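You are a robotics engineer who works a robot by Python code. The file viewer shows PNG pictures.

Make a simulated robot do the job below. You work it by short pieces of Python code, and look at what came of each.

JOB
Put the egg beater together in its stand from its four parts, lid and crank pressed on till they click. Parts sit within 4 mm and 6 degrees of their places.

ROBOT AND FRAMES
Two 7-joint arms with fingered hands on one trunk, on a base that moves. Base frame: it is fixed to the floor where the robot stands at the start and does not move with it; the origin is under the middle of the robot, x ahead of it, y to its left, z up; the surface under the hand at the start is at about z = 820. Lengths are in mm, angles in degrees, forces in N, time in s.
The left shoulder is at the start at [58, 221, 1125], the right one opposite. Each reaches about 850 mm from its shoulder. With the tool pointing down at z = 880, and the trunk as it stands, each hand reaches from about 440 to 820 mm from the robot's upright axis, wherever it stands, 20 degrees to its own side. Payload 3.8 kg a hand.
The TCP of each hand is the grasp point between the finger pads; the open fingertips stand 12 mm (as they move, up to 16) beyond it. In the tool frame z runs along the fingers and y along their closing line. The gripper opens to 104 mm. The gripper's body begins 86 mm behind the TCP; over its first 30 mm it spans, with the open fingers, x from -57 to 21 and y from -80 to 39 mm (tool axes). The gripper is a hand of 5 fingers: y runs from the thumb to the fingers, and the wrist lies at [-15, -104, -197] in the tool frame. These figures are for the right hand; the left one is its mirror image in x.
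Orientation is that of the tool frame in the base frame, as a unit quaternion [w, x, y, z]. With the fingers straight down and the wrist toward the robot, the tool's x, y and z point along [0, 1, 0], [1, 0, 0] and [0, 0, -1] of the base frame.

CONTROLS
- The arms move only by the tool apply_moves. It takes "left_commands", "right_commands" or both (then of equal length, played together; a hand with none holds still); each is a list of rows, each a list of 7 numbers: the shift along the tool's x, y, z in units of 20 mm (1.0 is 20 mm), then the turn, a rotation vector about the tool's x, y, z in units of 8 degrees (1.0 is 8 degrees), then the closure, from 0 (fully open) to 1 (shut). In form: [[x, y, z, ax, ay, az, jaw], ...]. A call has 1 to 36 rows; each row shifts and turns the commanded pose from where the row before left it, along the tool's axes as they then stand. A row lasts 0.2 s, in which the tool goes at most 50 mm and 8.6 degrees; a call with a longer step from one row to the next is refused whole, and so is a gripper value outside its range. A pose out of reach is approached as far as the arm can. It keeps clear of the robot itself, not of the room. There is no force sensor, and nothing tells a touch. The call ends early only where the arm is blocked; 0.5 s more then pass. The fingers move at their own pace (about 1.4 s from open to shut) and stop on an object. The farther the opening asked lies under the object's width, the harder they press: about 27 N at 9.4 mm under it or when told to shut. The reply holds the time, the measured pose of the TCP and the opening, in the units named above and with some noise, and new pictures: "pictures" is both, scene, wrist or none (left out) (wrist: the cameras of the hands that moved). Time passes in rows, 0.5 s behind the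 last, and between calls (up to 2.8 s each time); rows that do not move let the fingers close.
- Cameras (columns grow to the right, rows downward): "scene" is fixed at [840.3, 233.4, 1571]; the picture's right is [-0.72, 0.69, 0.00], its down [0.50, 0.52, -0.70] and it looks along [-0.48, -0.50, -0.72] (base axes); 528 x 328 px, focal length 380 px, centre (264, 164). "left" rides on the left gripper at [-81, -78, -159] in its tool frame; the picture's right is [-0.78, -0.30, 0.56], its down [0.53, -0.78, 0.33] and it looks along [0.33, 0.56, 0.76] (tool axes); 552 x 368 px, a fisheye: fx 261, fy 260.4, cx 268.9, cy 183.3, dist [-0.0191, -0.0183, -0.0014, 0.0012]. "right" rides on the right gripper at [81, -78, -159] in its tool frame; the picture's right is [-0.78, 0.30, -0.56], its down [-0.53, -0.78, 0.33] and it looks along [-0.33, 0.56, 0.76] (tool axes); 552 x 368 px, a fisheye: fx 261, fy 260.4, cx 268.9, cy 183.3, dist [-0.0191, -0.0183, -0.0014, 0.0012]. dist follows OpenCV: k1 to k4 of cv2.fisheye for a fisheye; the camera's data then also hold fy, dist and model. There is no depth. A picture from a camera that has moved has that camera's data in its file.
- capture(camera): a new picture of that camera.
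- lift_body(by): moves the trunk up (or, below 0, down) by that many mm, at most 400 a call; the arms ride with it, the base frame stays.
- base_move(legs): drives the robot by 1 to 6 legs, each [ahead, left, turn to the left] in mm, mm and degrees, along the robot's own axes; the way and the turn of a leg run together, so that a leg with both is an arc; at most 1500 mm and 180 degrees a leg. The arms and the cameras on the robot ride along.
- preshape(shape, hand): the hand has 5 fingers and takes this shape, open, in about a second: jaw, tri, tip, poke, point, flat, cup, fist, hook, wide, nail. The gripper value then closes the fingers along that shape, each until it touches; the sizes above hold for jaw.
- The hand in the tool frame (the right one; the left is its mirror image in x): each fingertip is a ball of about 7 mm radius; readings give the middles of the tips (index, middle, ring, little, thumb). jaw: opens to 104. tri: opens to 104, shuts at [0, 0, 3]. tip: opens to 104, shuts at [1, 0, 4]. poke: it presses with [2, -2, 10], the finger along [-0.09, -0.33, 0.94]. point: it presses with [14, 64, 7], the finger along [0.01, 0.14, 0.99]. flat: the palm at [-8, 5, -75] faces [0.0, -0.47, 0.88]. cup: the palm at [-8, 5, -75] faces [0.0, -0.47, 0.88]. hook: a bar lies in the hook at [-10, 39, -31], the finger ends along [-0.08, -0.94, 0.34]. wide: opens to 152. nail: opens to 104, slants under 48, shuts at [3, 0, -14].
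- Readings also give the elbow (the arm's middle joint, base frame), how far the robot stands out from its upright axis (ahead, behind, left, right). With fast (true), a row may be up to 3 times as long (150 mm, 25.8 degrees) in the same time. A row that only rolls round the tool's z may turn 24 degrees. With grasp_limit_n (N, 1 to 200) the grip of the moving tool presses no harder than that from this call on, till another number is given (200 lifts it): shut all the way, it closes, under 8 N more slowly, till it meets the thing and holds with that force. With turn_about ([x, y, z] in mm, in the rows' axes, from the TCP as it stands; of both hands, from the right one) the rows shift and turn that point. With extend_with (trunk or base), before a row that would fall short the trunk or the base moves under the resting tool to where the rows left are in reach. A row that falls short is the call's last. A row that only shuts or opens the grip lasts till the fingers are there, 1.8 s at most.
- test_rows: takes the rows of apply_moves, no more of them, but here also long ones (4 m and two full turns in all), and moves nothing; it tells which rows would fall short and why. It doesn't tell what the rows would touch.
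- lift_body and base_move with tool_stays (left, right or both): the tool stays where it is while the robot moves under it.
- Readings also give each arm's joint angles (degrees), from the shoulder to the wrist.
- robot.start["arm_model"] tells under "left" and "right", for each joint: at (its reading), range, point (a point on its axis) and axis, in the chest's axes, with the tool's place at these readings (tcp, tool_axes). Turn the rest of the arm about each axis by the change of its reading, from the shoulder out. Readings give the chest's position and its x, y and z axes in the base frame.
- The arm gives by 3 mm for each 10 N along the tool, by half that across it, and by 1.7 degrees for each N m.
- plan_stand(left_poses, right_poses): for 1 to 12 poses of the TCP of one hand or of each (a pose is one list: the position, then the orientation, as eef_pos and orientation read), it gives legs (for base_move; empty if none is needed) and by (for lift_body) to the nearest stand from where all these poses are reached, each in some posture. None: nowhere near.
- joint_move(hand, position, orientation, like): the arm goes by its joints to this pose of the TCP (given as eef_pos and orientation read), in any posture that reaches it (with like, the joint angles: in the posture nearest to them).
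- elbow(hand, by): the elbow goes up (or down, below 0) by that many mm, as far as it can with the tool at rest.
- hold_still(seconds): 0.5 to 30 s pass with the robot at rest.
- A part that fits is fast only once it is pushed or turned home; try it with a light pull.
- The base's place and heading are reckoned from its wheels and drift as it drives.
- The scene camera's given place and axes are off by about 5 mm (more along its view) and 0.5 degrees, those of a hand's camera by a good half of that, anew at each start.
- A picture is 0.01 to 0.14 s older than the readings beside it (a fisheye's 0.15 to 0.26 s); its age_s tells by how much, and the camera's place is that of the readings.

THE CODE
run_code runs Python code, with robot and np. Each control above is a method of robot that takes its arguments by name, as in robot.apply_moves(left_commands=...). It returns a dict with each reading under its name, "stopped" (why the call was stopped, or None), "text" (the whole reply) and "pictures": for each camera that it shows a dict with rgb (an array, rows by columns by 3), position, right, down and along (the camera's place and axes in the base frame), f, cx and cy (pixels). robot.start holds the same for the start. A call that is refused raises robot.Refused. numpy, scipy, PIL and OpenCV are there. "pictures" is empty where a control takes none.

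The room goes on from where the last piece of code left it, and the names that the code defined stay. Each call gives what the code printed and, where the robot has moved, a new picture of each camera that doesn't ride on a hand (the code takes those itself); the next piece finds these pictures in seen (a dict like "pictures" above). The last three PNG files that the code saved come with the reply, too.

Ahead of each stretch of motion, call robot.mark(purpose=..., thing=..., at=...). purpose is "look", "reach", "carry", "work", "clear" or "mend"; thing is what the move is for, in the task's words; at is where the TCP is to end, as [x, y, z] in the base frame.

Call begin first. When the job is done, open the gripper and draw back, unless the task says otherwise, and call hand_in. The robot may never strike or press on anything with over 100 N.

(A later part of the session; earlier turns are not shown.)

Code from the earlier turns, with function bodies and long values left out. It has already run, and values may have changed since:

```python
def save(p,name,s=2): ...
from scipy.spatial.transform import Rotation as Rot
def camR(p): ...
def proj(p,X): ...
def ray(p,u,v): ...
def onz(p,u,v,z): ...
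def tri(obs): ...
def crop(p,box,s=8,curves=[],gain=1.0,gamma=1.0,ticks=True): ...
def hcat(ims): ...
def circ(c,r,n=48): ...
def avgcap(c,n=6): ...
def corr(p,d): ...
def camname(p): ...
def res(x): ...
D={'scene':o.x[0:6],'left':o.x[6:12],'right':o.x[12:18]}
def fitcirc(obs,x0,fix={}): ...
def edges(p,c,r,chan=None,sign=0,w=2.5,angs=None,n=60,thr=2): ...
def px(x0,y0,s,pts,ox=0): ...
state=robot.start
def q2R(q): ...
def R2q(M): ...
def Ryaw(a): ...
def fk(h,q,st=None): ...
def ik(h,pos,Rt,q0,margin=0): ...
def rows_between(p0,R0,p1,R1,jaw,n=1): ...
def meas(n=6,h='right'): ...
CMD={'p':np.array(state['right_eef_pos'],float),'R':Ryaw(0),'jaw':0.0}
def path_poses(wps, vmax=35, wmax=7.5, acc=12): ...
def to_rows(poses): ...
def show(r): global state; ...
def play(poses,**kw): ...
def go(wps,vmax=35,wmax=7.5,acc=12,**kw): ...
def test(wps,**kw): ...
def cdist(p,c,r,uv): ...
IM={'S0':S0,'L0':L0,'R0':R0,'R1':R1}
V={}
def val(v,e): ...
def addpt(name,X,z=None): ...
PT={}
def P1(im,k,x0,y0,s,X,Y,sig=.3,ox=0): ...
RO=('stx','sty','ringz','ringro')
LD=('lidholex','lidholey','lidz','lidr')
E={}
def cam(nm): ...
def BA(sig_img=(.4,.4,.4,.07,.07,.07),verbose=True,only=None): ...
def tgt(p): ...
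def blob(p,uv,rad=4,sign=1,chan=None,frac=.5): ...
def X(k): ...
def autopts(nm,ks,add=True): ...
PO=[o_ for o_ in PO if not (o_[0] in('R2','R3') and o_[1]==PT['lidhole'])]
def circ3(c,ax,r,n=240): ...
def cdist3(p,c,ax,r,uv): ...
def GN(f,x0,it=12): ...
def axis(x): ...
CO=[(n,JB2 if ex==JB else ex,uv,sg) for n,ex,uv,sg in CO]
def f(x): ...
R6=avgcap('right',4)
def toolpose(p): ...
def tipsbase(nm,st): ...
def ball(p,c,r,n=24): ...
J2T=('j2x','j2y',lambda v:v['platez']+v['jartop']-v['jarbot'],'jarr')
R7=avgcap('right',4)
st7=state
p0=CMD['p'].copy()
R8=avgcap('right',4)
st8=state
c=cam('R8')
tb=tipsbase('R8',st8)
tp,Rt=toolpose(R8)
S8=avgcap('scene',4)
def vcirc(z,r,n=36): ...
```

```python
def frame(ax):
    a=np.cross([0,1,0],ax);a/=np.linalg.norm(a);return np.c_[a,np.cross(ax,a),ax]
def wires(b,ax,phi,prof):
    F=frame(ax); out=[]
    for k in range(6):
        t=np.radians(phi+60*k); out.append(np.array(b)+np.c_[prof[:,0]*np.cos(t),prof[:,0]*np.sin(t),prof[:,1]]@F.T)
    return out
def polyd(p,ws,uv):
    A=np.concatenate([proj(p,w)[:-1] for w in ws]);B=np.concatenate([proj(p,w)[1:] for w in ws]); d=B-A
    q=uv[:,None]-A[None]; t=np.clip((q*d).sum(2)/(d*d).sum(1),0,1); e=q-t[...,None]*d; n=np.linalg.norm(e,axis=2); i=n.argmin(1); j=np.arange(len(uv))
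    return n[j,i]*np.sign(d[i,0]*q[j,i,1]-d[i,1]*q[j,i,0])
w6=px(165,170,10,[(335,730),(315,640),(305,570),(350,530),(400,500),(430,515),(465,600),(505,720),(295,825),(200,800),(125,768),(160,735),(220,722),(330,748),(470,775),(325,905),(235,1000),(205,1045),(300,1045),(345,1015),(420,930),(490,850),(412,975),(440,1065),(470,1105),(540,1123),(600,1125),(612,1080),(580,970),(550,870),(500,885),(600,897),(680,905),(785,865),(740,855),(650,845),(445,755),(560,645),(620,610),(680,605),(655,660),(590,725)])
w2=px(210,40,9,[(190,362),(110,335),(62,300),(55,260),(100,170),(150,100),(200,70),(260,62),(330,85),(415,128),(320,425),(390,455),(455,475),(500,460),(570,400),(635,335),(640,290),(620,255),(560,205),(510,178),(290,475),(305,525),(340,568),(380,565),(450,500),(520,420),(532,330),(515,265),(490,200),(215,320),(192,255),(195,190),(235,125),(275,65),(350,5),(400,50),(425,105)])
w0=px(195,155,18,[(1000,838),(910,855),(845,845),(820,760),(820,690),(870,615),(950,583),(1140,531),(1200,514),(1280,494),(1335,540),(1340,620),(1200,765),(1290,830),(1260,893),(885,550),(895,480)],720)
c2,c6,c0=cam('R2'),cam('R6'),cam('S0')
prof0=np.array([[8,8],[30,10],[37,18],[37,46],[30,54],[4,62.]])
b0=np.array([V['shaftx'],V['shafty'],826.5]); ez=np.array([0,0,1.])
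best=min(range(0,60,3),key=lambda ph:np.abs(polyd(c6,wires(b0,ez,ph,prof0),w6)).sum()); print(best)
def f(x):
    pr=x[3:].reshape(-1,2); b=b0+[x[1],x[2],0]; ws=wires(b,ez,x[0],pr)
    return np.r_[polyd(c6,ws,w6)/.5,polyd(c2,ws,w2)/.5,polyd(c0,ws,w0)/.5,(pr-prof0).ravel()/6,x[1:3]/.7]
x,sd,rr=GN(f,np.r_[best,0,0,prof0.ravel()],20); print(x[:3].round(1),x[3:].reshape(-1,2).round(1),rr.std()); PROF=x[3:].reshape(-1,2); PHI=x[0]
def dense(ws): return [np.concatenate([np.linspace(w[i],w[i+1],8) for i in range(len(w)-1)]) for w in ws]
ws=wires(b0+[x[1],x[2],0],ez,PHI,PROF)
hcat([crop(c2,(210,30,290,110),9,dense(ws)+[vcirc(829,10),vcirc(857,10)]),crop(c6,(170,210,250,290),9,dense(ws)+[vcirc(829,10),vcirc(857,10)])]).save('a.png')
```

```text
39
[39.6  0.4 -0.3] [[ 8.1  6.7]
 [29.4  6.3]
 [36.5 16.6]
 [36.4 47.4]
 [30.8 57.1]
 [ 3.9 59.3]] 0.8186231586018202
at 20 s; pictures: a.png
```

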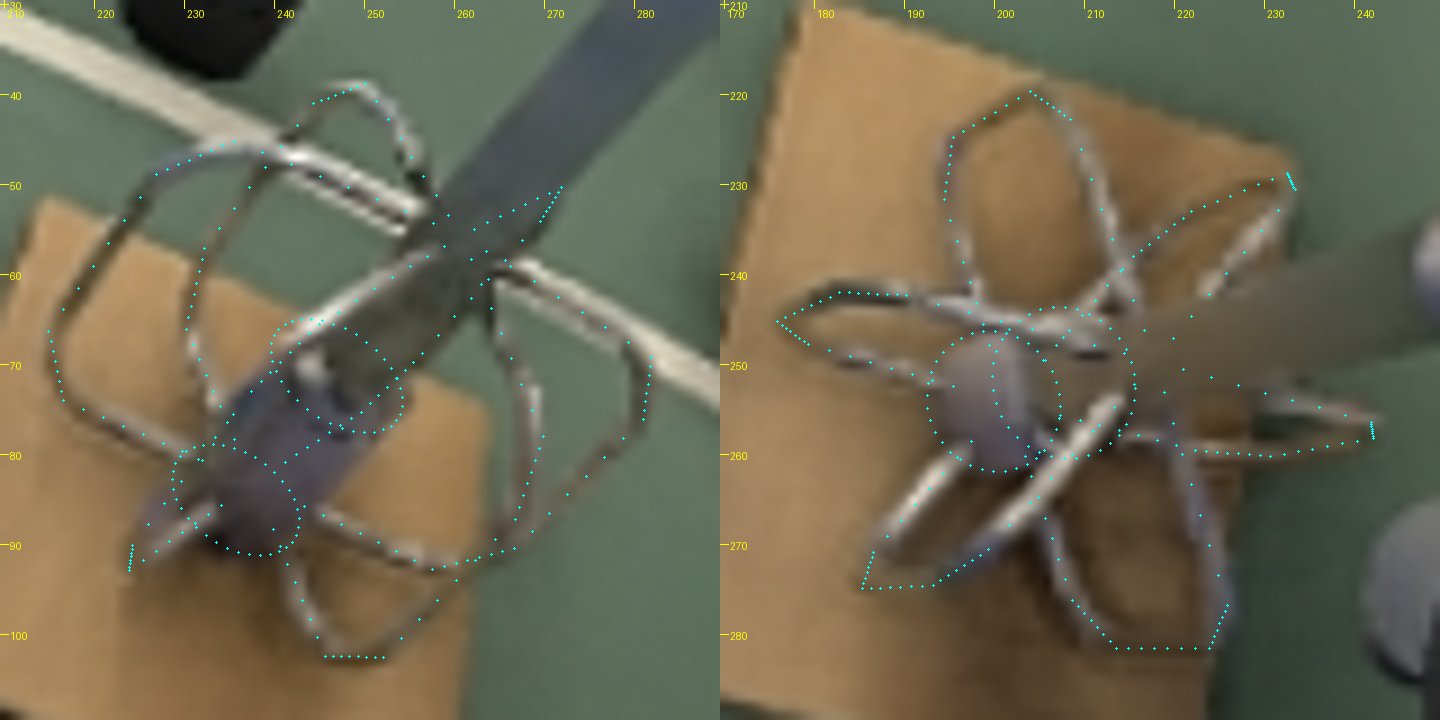

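```python
PO+=[('R8',PT[k],tuple(px(150,170,8,[xy])[0]),.6) for k,xy in [('wB',(177,352)),('wC',(55,910)),('wD',(497,1019))]]
BA(sig_img=(.6,.6,.6,.12,.12,.12),verbose=False,only=['j2x','j2y'])
w8=px(150,170,8,[(533,585),(510,520),(497,430),(503,390),(560,335),(625,297),(675,325),(700,385),(728,480),(478,640),(400,617),(335,580),(370,525),(430,492),(540,493),(640,525),(700,545),(512,720),(455,780),(425,830),(430,852),(490,835),(545,812),(610,760),(690,665),(603,800),(622,860),(650,895),(690,921),(770,910),(838,880),(838,800),(820,720),(787,635),(700,713),(800,723),(870,718),(750,470),(800,442)])
ws8=px(190,128,18,[(280,822),(200,838),(115,830),(90,750),(85,665),(130,612),(230,566),(440,514),(510,494),(590,476),(635,505),(655,590),(640,690),(545,748),(490,765),(500,625),(545,685),(580,800),(560,905),(510,890),(170,540),(200,630),(260,690),(333,940)])
top8=px(265,195,14,[(1392,250)],840)[0]
c8,cs8=cam('R8'),cam('S8')
LB=134.0
def fitbeater(obs,x0,tops=[]):
    def f(x):
        a=axis(x[3:5]); ws=wires(x[:3],a,x[5],PROF)
        return np.concatenate([polyd(c,ws,uv)/sg for c,uv,sg in obs]+[(proj(c,x[:3]+a*LB)[0]-uv)/sg for c,uv,sg in tops])
    return GN(f,x0,20)
tp,Rt=toolpose(R8)
for obs in ([(c8,w8,.5)],[(c8,w8,.5),(cs8,ws8,.5)]):
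    x,sd,rr=fitbeater(obs,[tp[0]-3,tp[1]-5,tp[2]-98,2,4,PHI],[(c8,top8,.6)]); a=axis(x[3:5])
    print(x.round(2),sd.round(2),rr.std().round(2),'tool: bottom',(Rt.T@(x[:3]-tp)).round(1),'top',(Rt.T@(x[:3]+a*LB-tp)).round(1))
B8=x.copy()
ws=wires(x[:3],a,x[5],PROF)
hcat([crop(c8,(180,195,320,295),7,dense(ws)+[circ3(x[:3]+a*LB,a,6,24),circ3(x[:3]+a*2,a,10,24)]),crop(cs8,(190,128,230,186),12,dense(ws)+[[x[:3]+a*LB]])]).save('a.png')
```

```text
rms 0.67 max 3.2
j2x 353.3±1.0, j2y -238.4±1.1
[ 514.54 -289.8   924.21    3.12    5.32   37.29] [0.45 0.16 1.14 0.37 0.21 0.2 ] 0.72 tool: bottom [-0.8 -5.8 95.2] top [  0.2   8.1 -38.1]
[ 515.03 -289.77  922.91    3.4     5.42   37.3 ] [0.2  0.16 0.31 0.25 0.19 0.19] 0.7 tool: bottom [-1.2 -5.5 96.4] top [ -0.6   8.9 -36.8]
at 20 s; pictures: a.png
```

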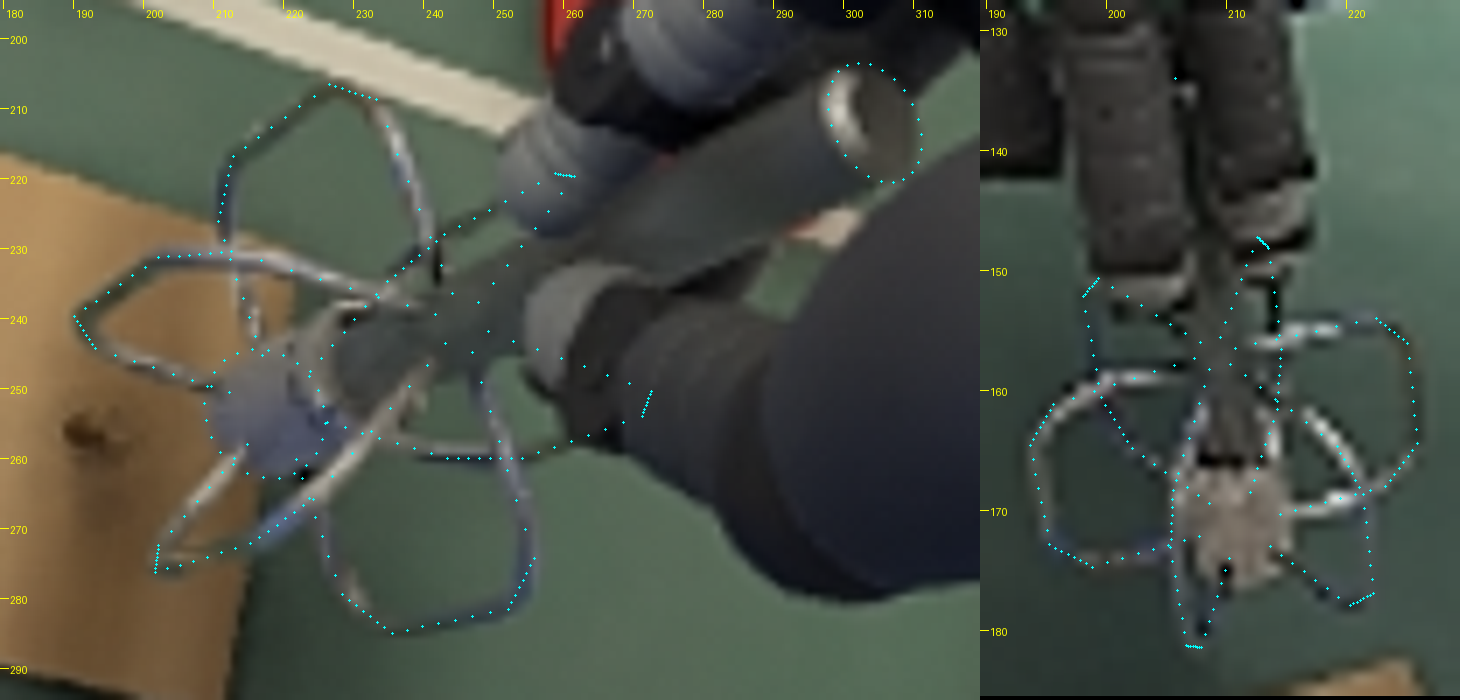

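```python
def align(a_tool,yaw):
    R0_=Ryaw(yaw); v=R0_@a_tool; v/=np.linalg.norm(v); ax=np.cross(v,ez); s=np.linalg.norm(ax)
    return Rot.from_rotvec(ax/max(s,1e-9)*np.arctan2(s,v@ez)).as_matrix()@R0_
bt=np.array([-1.1,-5.6,96.2]); at=np.array([-.5,8.7,-37])-bt; at/=np.linalg.norm(at)
Rb=align(at,60)
OFF=np.array([.6,.5,.8])
J2=np.array([V['j2x'],V['j2y'],0])
def tcp_for(pt,Rm,loc): return tgt(np.array(pt)-Rm@loc)
wps=[(tcp_for((440,-264,934),align(at,58),bt),align(at,58),1),(tcp_for(J2+[3,-1,929],Rb,bt),Rb,1),(tcp_for(J2+[0,0,905],Rb,bt),Rb,1),(tcp_for(J2+[0,0,868],Rb,bt),Rb,1)]
print([w[0].round(1) for w in wps])
test(wps+[(tcp_for(J2+[0,0,828],Rb,bt),Rb,1)],vmax=22,acc=6)
```

```text
[array([ 436.3, -268.1, 1029.5]), array([ 352.7, -243.6, 1024.5]), array([ 349.7, -242.6, 1000.5]), array([ 349.7, -242.6,  963.5])]
16 every row is in reach
right fingertips at the last pose, as now bent (base frame): [[346.0, -231.0, 921.0], [363.0, -241.0, 922.0], [366.0, -265.0, 988.0], [376.0, -272.0, 993.0], [346.0, -249.0, 921.0]]
at 20 s; pictures: scene
```

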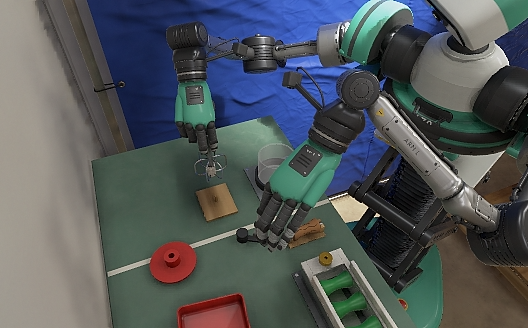

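```python
r=go(wps,vmax=20,acc=5)
R9=avgcap('right',4); R9['cam']='right'; IM['R9']=R9; st9=state
autopts('R9',['s2','s4'])
c9=cam('R9'); tp,Rt=toolpose(R9); print(tp)
ws=wires(tp+Rt@bt,Rt@at,PHI+2,PROF)
crop(c9,(150,170,325,315),8,[[X('pin2')],circ(val(V,J2T)[:3],V['jarr'],60),[X(k) for k in ['s1','s2','s3','s4']]]).save('a.png')
S9=avgcap('scene',4);S9['cam']='scene';IM['S9']=S9
crop(cam('S9'),(245,110,305,195),12,[[tp+Rt@bt+Rt@at*z for z in range(0,135,10)]]).save('b.png')
```

```text
t 23.7 stop None pos [ 350.4 -241.4  963.2] err [ 0.7  1.2 -0.3] rot err [ 0.19 -0.08 -0.3 ] gap 2.5
  tips [[9.2, 7.0, 4.4], [-10.1, 6.6, 3.2], [-26.0, -4.4, -64.5], [-37.1, -6.0, -69.9], [0.7, -6.6, 2.5]] q [-1.3, 53.4, 30.3, 137.9, 94.9, -87.5, -24.0] chest [18.2, -0.5, 1131.6] [1.0, -0.7, 0.1]
R9 s2 [168.6 199.1] [0.5  0.83]
R9 s4 [141.4 293.4] [1.21 0.36]
[ 351.85094552 -241.10062278  963.02801362]
at 24 s; pictures: scene, a.png, b.png
```

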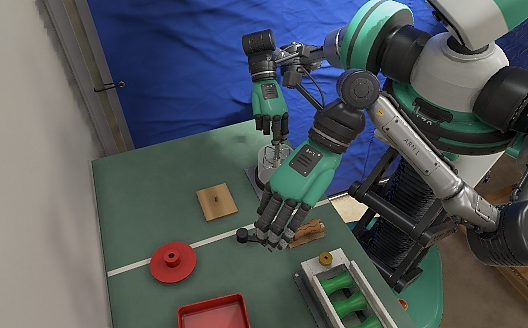

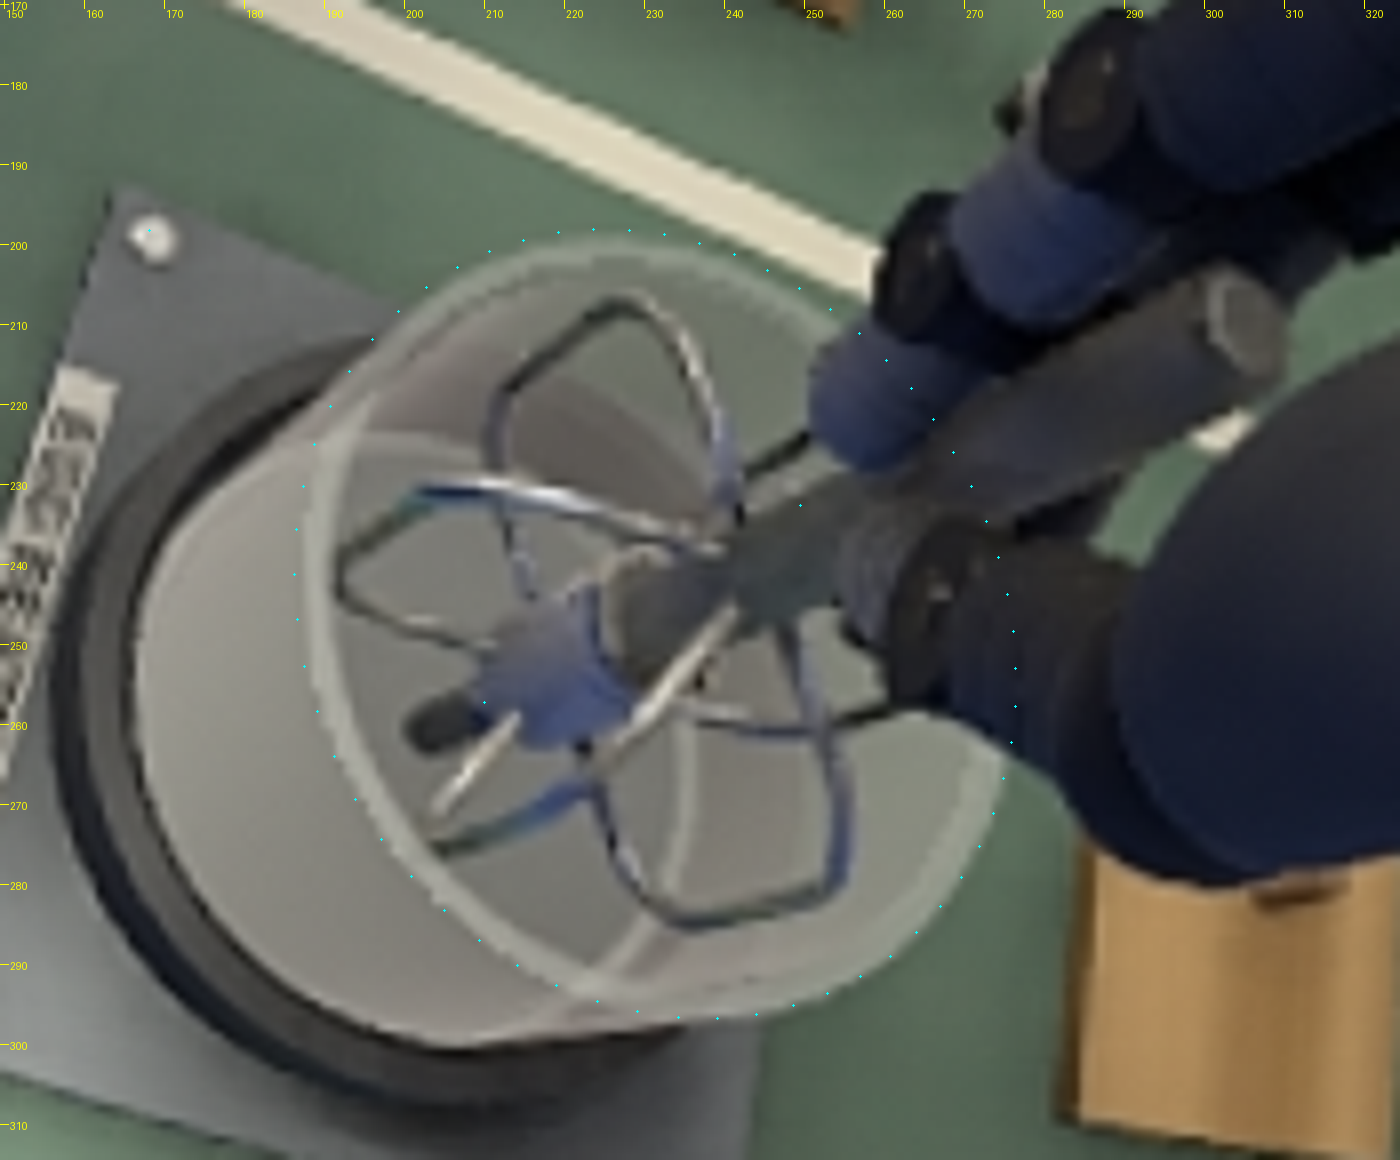

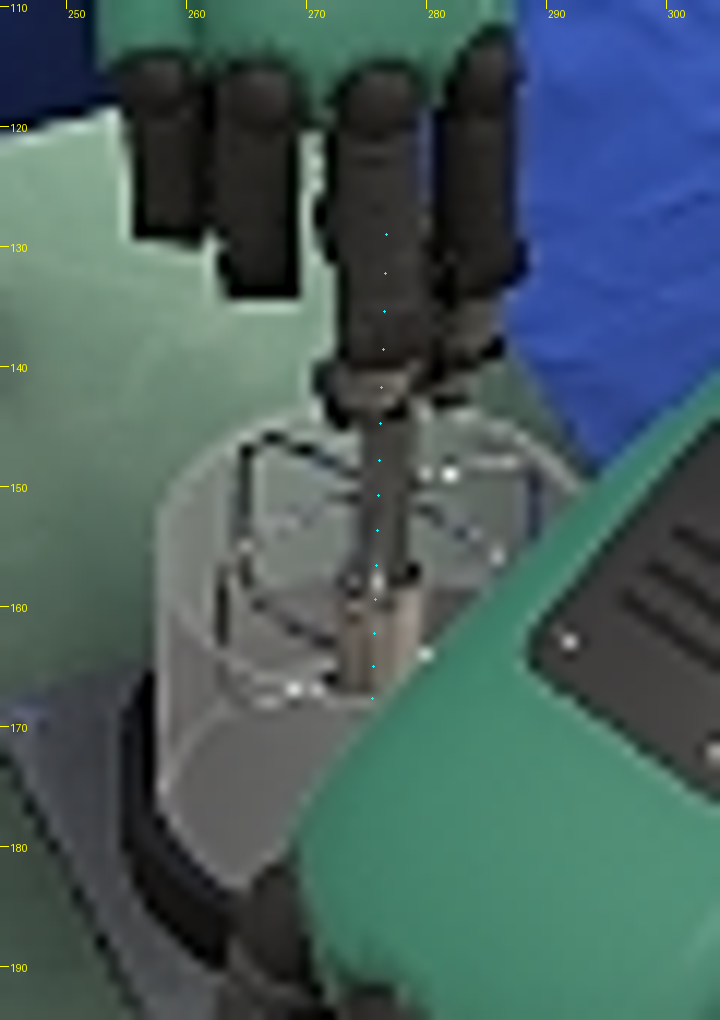

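```python
CO.append(('R9',J2T,px(150,170,8,[(620,236),(500,254),(740,262),(830,315),(303,520),(305,650),(340,765),(410,875),(500,955),(720,1021),(860,985),(960,880),(1003,770)]),.5))
CO.append(('R9',RO,px(150,170,8,[(330,350),(200,432),(110,560),(78,700),(110,870),(220,1010),(380,1095)]),.6))
BA(sig_img=(.7,.7,.7,.12,.12,.12),verbose=False,only=['j2x','j2y','platez','pinz','jarbot'])
print(E['R9'].round(2))
c9,cs9=cam('R9'),cam('S9')
w9=px(150,170,8,[(530,595),(508,525),(495,440),(505,390),(560,342),(620,303),(675,330),(703,390),(730,490),(478,643),(400,620),(340,585),(375,530),(430,494),(540,495),(640,528),(700,545),(512,722),(455,785),(445,850),(490,838),(545,813),(615,757),(690,668),(603,810),(622,865),(655,905),(690,925),(770,912),(838,882),(838,800),(820,720),(789,640),(720,727),(800,733),(870,716),(750,475),(800,442)])
ws9=px(245,110,12,[(246,470),(245,560),(270,437),(320,462),(262,605),(310,635),(222,600),(222,660),(265,700),(305,690),(450,474),(500,462),(535,500),(470,535)])
top9=px(150,170,8,[(1244,323)])[0]
for obs in ([(c9,w9,.5)],[(c9,w9,.5),(cs9,ws9,.6)]):
    x,sd,rr=fitbeater(obs,[353,-238,868,0,0,PHI+2],[(c9,top9,.6)]); a=axis(x[3:5])
    print(x.round(2),sd.round(2),rr.std().round(2),'offset from pin',(x[:3]-X('pin2')).round(2))
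ws=wires(x[:3],a,x[5],PROF)
hcat([crop(c9,(180,195,320,305),7,dense(ws)+[circ3(x[:3]+a*LB,a,6,24),circ3(x[:3]+a*2,a,10,24),circ([V['j2x'],V['j2y'],829],4,12),circ(val(V,J2T)[:3],V['jarr'],60)]),crop(cs9,(255,135,300,186),14,dense(ws)+[circ(val(V,J2T)[:3],V['jarr'],60)])]).save('a.png')
```

```text
rms 0.69 max 3.2
j2x 353.4±1.1, j2y -238.2±1.1, platez 826.7±2.1, pinz 848.1±2.3, jarbot 821.7±2.2
[ 0.05 -0.56 -0.72  0.04 -0.04  0.04]
[ 354.13 -237.65  867.29    0.73    0.88   40.87] [0.5  0.23 1.1  0.36 0.23 0.2 ] 0.57 offset from pin [ 0.7   0.51 14.21]
[ 353.55 -237.83  868.62    0.39    0.75   40.84] [0.26 0.17 0.45 0.26 0.2  0.2 ] 0.56 offset from pin [ 0.13  0.33 15.53]
at 24 s; pictures: a.png
```

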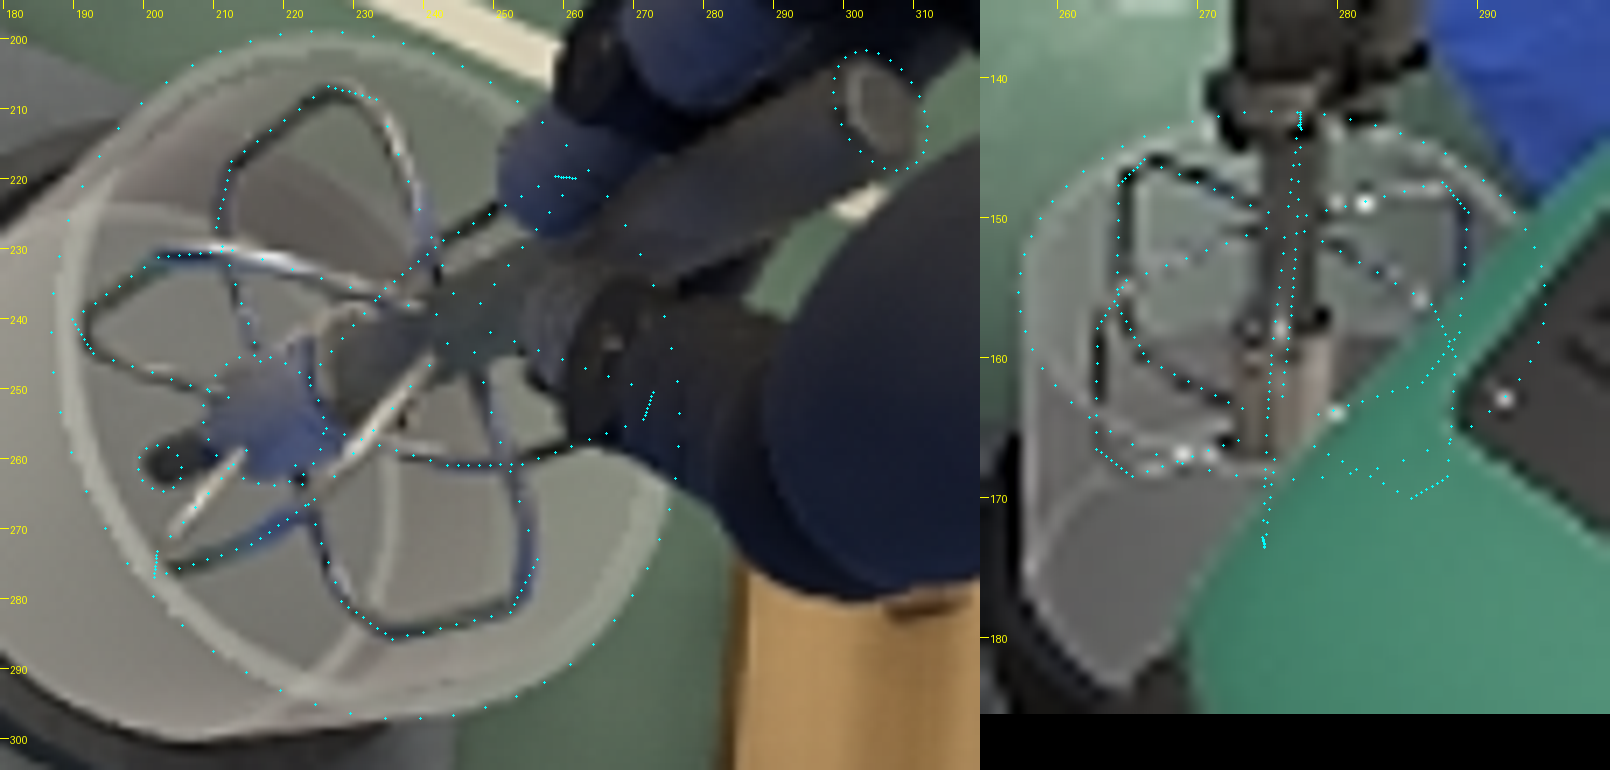

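```python
tp,Rt=toolpose(R9)
b_now=np.array([353.75,-237.8,868.2]); a_now=axis([.5,.8])
bt=Rt.T@(b_now-tp); at=Rt.T@a_now
dR=Rot.from_rotvec(np.cross(a_now,ez)).as_matrix()
Rn=dR@CMD['R']; pb=CMD['p']+CMD['R']@bt   # commanded bottom
sh=np.array([V['j2x']-b_now[0],V['j2y']-b_now[1],0])
r=go([(pb+sh+[0,0,-12]-Rn@bt,Rn,1),(pb+sh+[0,0,-40]-Rn@bt,Rn,1)],vmax=7,acc=3)
R10=avgcap('right',4); R10['cam']='right'; IM['R10']=R10; st10=state
autopts('R10',['s2','s4'])
c=cam('R10'); tp,Rt=toolpose(R10); print(tp,tp+Rt@bt)
crop(c,(160,170,325,315),8,dense(wires(tp+Rt@bt,Rt@at,40.8,PROF))+[circ(val(V,J2T)[:3],V['jarr'],60)]).save('a.png')
```

```text
t 25.7 stop None pos [ 349.  -243.5  926.7] err [0.4 0.8 3.3] rot err [ 0.05 -0.23 -0.2 ] gap 2.5
  tips [[9.2, 7.0, 4.4], [-10.1, 6.6, 3.2], [-26.0, -4.4, -64.5], [-37.1, -6.0, -69.9], [0.7, -6.6, 2.5]] q [-7.7, 47.7, 30.2, 138.2, 89.8, -85.4, -30.3] chest [17.6, -0.1, 1131.7] [1.0, -0.7, 0.1]
R10 s2 [178.  185.2] [ 0.11 -0.6 ]
R10 s4 [147.7 291.1] [0.25 0.09]
[ 349.37881249 -243.31163089  926.10310194] [ 352.57038511 -238.73338249  831.36289827]
at 26 s; pictures: scene, a.png
```

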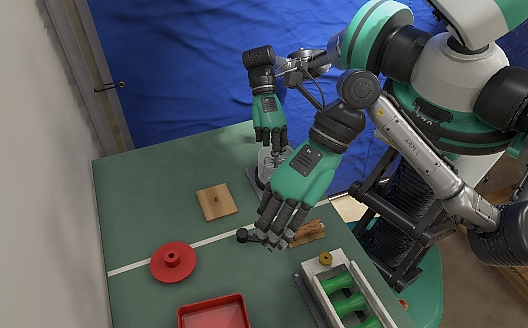

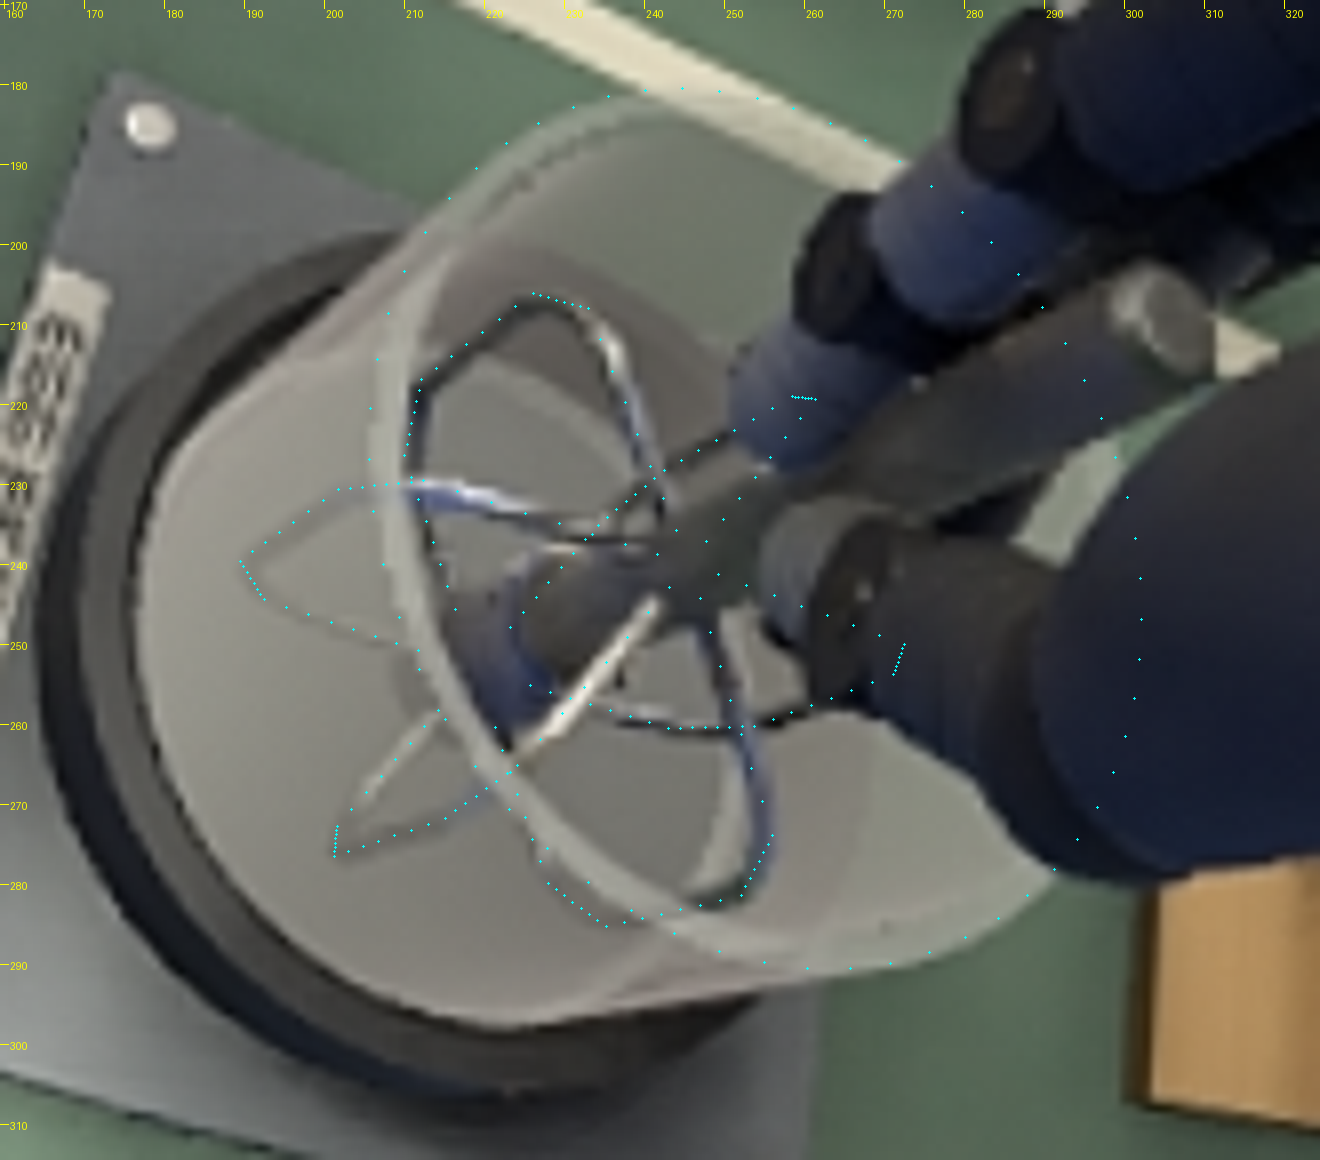

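```python
robot.mark(purpose='clear',thing='beater (whisk) of the egg beater',at=[350,-243,990])
p0=CMD['p'].copy()
r=play([(p0+[0,0,2],CMD['R'],.75),(p0+[0,0,3],CMD['R'],.45),(p0+[0,0,3],CMD['R'],.45)])
robot.mark(purpose='reach',thing='lid of the egg beater',at=[691.6,-212.3,846])
OFF=np.array([.8,.4,.5])
lp=np.array([V['lidholex'],V['lidholey'],0])
wps=[(p0+[1,1,45],CMD['R'],.45),(p0+[18,4,72],Ryaw(59),.45),((520,-228,975),Ryaw(48),.45),(tgt(lp+[-8,-1,905]),Ryaw(38),.45),(tgt(lp+[0,0,875]),Ryaw(38),.45),(tgt(lp+[0,0,847]),Ryaw(38),.45)]
test(wps,vmax=32,acc=8)
r=go(wps,vmax=32,acc=8)
R11=avgcap('right',4); R11['cam']='right'; IM['R11']=R11; st11=state
c=cam('R11'); tp,Rt=toolpose(R11); print(tp)
tb=tipsbase('R11',st11)
crop(c,(190,150,340,310),8,[circ(X('lidhole'),16.4,36),circ(X('lidhole'),6.5,18),circ(val(V,LD)[:3],V['lidr'],60)]+[ball(c,tb[i],7) for i in (0,1,4)]).save('a.png')
S11=avgcap('scene',6);S11['cam']='scene';IM['S11']=S11
crop(cam('S11'),(245,115,305,195),12,[[[V['j2x'],V['j2y'],z] for z in range(835,966,10)]]).save('b.png')
crop(c,(0,0,552,368),3,ticks=False).save('c.png')
```

```text
t 26.7 stop None pos [ 349.4 -243.6  925.9] err [ 0.8  0.7 -0.5] rot err [-0.03 -0.09 -0.2 ] gap 52.4
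  tips [[9.2, 35.3, 4.5], [-9.2, 36.5, 3.9], [-25.0, -7.0, -56.2], [-36.2, -9.3, -62.3], [0.5, -36.0, 3.1]] q [-7.4, 48.0, 30.0, 138.1, 90.0, -85.6, -30.0] chest [18.2, -0.5, 1131.6] [1.0, -0.7, 0.1]
18 every row is in reach
right fingertips at the last pose, as now bent (base frame): [[713.0, -184.0, 843.0], [725.0, -197.0, 843.0], [701.0, -236.0, 903.0], [706.0, -246.0, 909.0], [663.0, -235.0, 844.0]]
t 30.8 stop None pos [ 690.9 -212.8  846.1] err [ 0.1  0.1 -0.4] rot err [-0.11  0.31  0.2 ] gap 57.2
  tips [[9.6, 36.5, 3.8], [-9.2, 36.5, 3.9], [-25.6, -7.6, -55.7], [-36.2, -9.3, -62.3], [-0.5, -37.4, 3.2]] q [67.6, 27.6, -38.3, 57.8, 63.3, -67.5, -27.3] chest [18.2, -0.5, 1131.9] [1.0, -0.7, 0.1]
[ 691.05286528 -212.5300858   846.84556054]
at 31 s; pictures: scene, a.png, b.png, c.png
```

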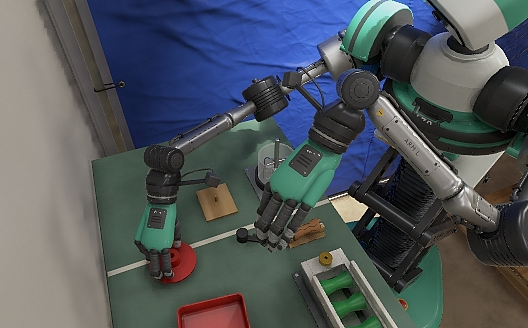

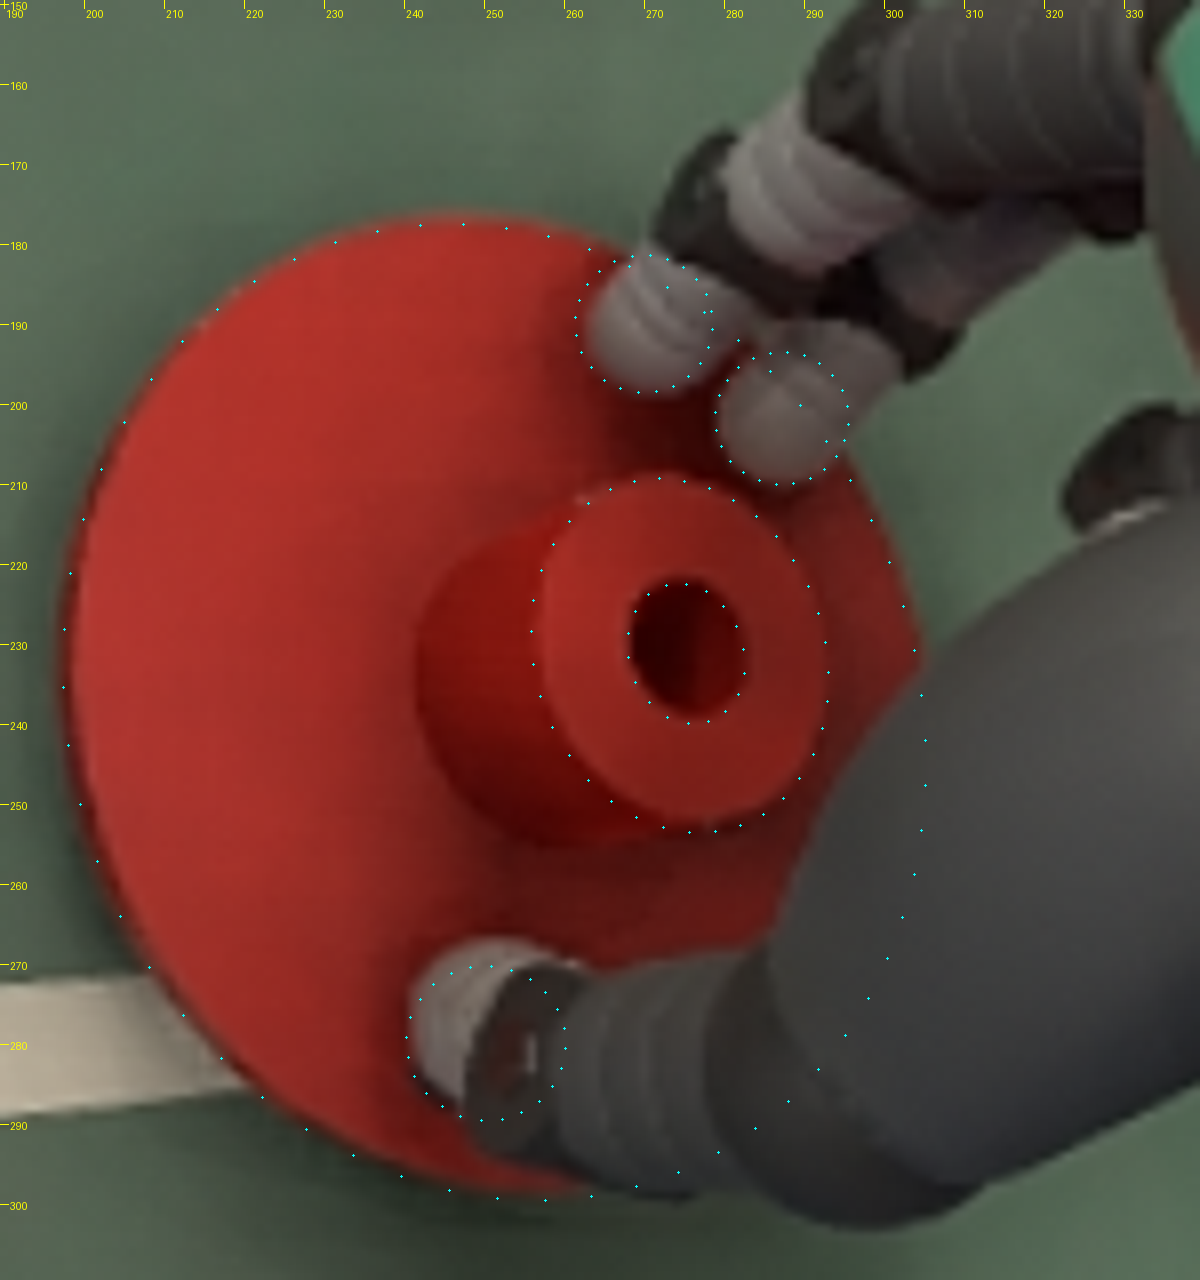

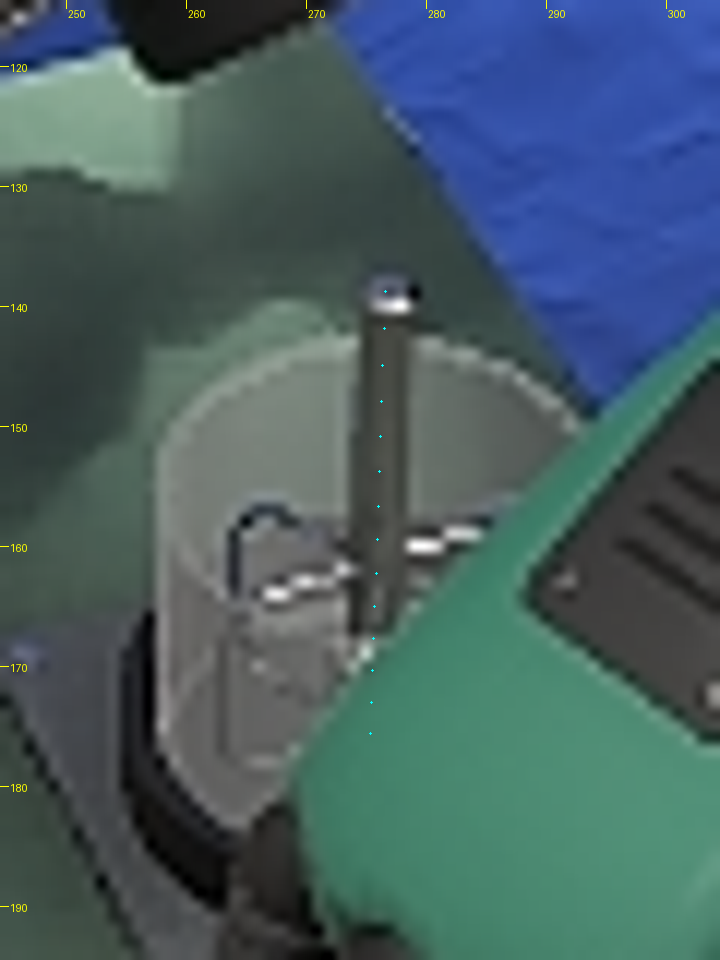

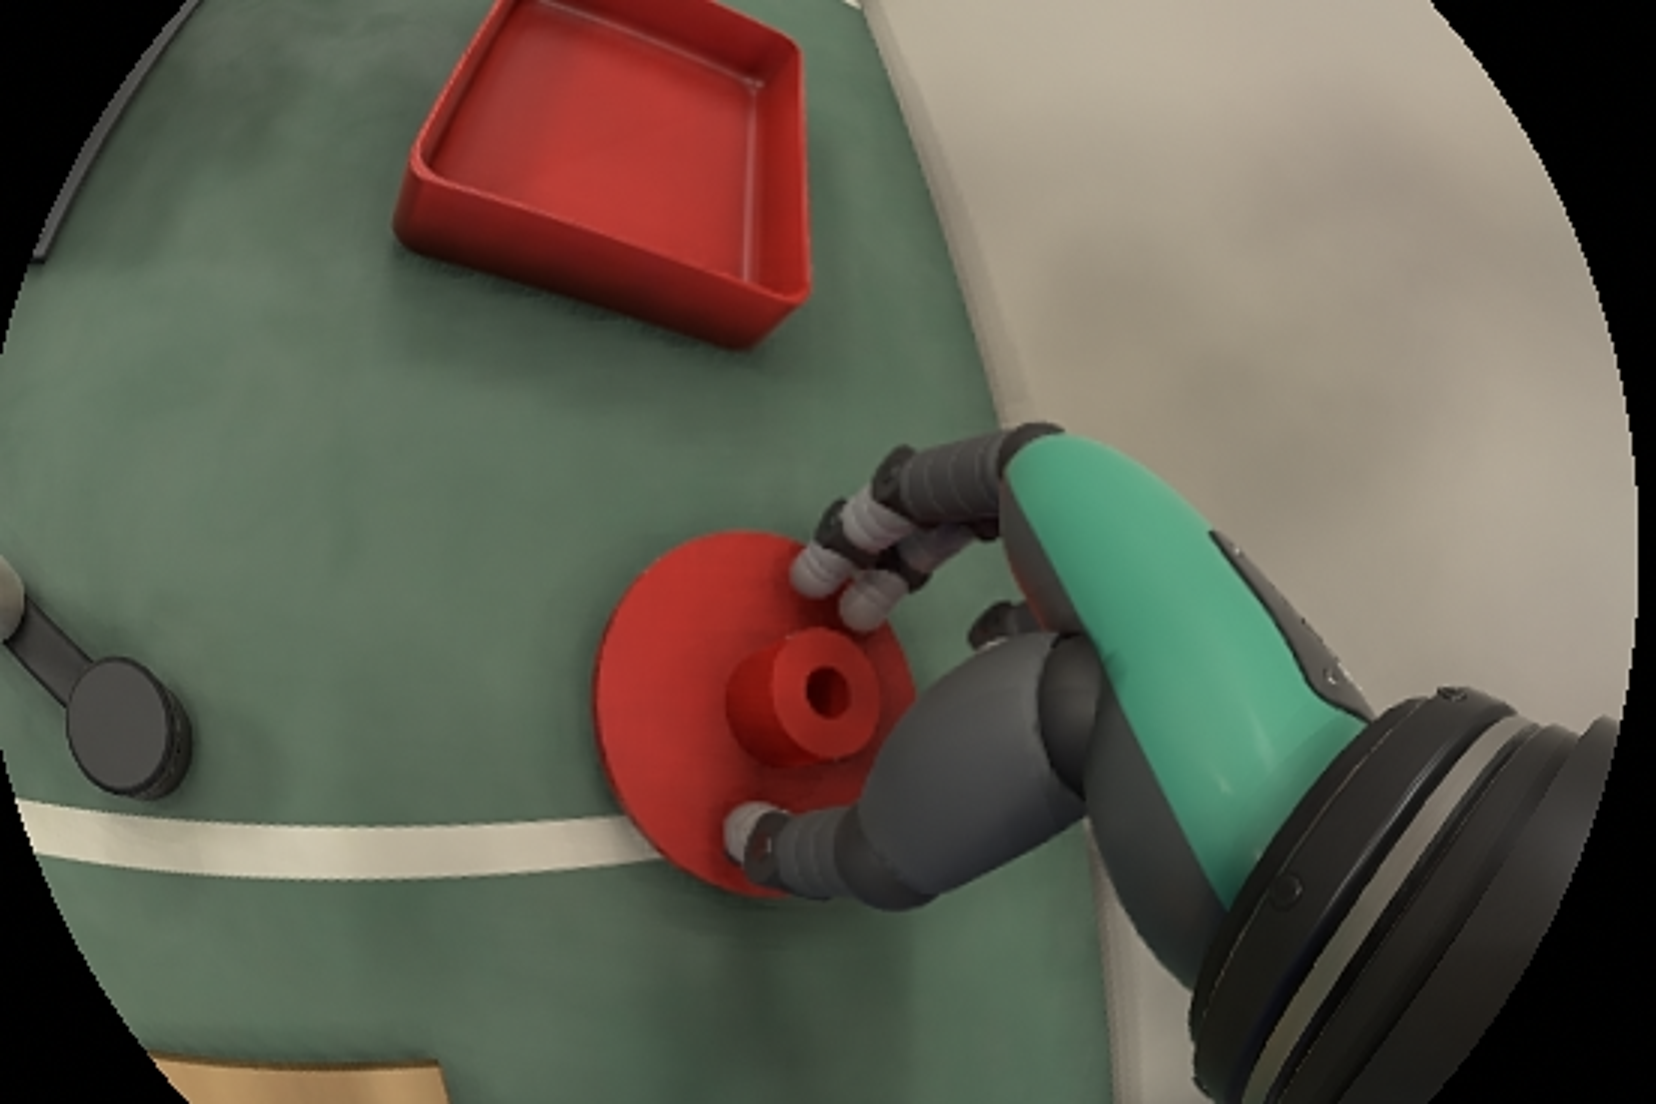

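```python
V.update(bossr=16.3,holer=6.4,lidz=832)
BT=('lidholex','lidholey','lidholez','bossr');HO=('lidholex','lidholey','lidholez','holer');BB=('lidholex','lidholey','lidz','bossr')
CO=[o_ for o_ in CO if o_[1]!=LD]
c=cam('R11')
disc=px(190,150,8,[(455,211),(330,236),(540,222),(200,328),(115,460),(73,650),(95,830),(170,985),(290,1110),(420,1170),(870,495),(905,585)])
e_disc=edges(c,val(V,LD)[:3],V['lidr'],chan=[1,-1,0],sign=-1,w=3,n=72)
e_hole=edges(c,X('lidhole'),6.4,chan=[1,0,0],sign=1,w=2.5,n=20)
bosst=px(190,150,8,[(660,474),(580,503),(545,570),(536,640),(555,730),(620,803),(700,824),(780,795),(828,690),(810,585),(745,500)])
bossb=px(190,150,8,[(415,660),(430,595),(480,548),(432,745),(480,812),(560,847)])
CO+=[('R11',LD,disc,.6),('R11',HO,e_hole,.5),('R11',BT,bosst,.6),('R11',BB,bossb,.5)]
CO+=[('L0',BB,px(390,100,9,[(893,357),(850,343),(945,338)],605),.4),('S0',BB,px(143,235,10,[(1485,328),(1440,315),(1540,308)],1190),.4)]
P1('R11','hub',0,0,3,119,725,.8)
BA(sig_img=(.7,.7,.7,.12,.12,.12),verbose=False,only=['lidholex','lidholey','lidholez','lidz','lidr','bossr','holer','hubx','huby','hubz'])
print(E['R11'].round(2),D['right'].round(2))
c=cam('R11')
crop(c,(190,170,320,305),9,[circ(X('lidhole'),V['bossr'],36),circ(X('lidhole'),V['holer'],18),circ(val(V,LD)[:3],V['lidr'],60),circ(val(V,BB)[:3],V['bossr'],36),circ(val(V,LD)[:3]-[0,0,3],V['lidr'],60)]).save('a.png')
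r=play([(CMD['p']+[.4,.3,-1],CMD['R'],.55),(CMD['p']+[.4,.3,-1],CMD['R'],1.0)],grasp_limit_n=24)
R12=avgcap('right',4); R12['cam']='right'; st12=state
c=corr(R12,D['right'])
crop(c,(190,170,320,305),9,[circ(X('lidhole'),V['bossr'],36),circ(X('lidhole'),V['holer'],18),circ(val(V,LD)[:3],V['lidr'],60)]).save('b.png')
```

```text
rms 0.7 max 2.9
lidholex 691.8±1.3, lidholey -212.3±1.2, lidholez 855.4±2.0, lidz 832.8±2.1, lidr 50.3±0.3, bossr 16.2±0.1, holer 6.5±0.1, hubx 537.9±1.1, huby -160.1±1.1, hubz 841.8±2.0
[-0.07  0.06 -0.14 -0.02 -0.   -0.  ] [-2.26 -1.99 -0.72 -0.05  0.07 -0.26]
t 32.7 stop None pos [ 690.9 -212.4  845.9] err [-0.3  0.2  0.4] rot err [-0.16  0.2  -0.21] gap 23.8
  tips [[8.4, 18.1, 3.6], [-8.6, 17.9, 4.2], [-25.6, -7.0, -57.3], [-36.9, -8.1, -63.8], [-0.3, -21.2, 3.2]] q [67.5, 27.7, -38.4, 58.1, 63.0, -67.3, -26.6] chest [18.2, -0.5, 1131.9] [1.0, -0.7, 0.1]
at 33 s; pictures: scene, a.png, b.png
```

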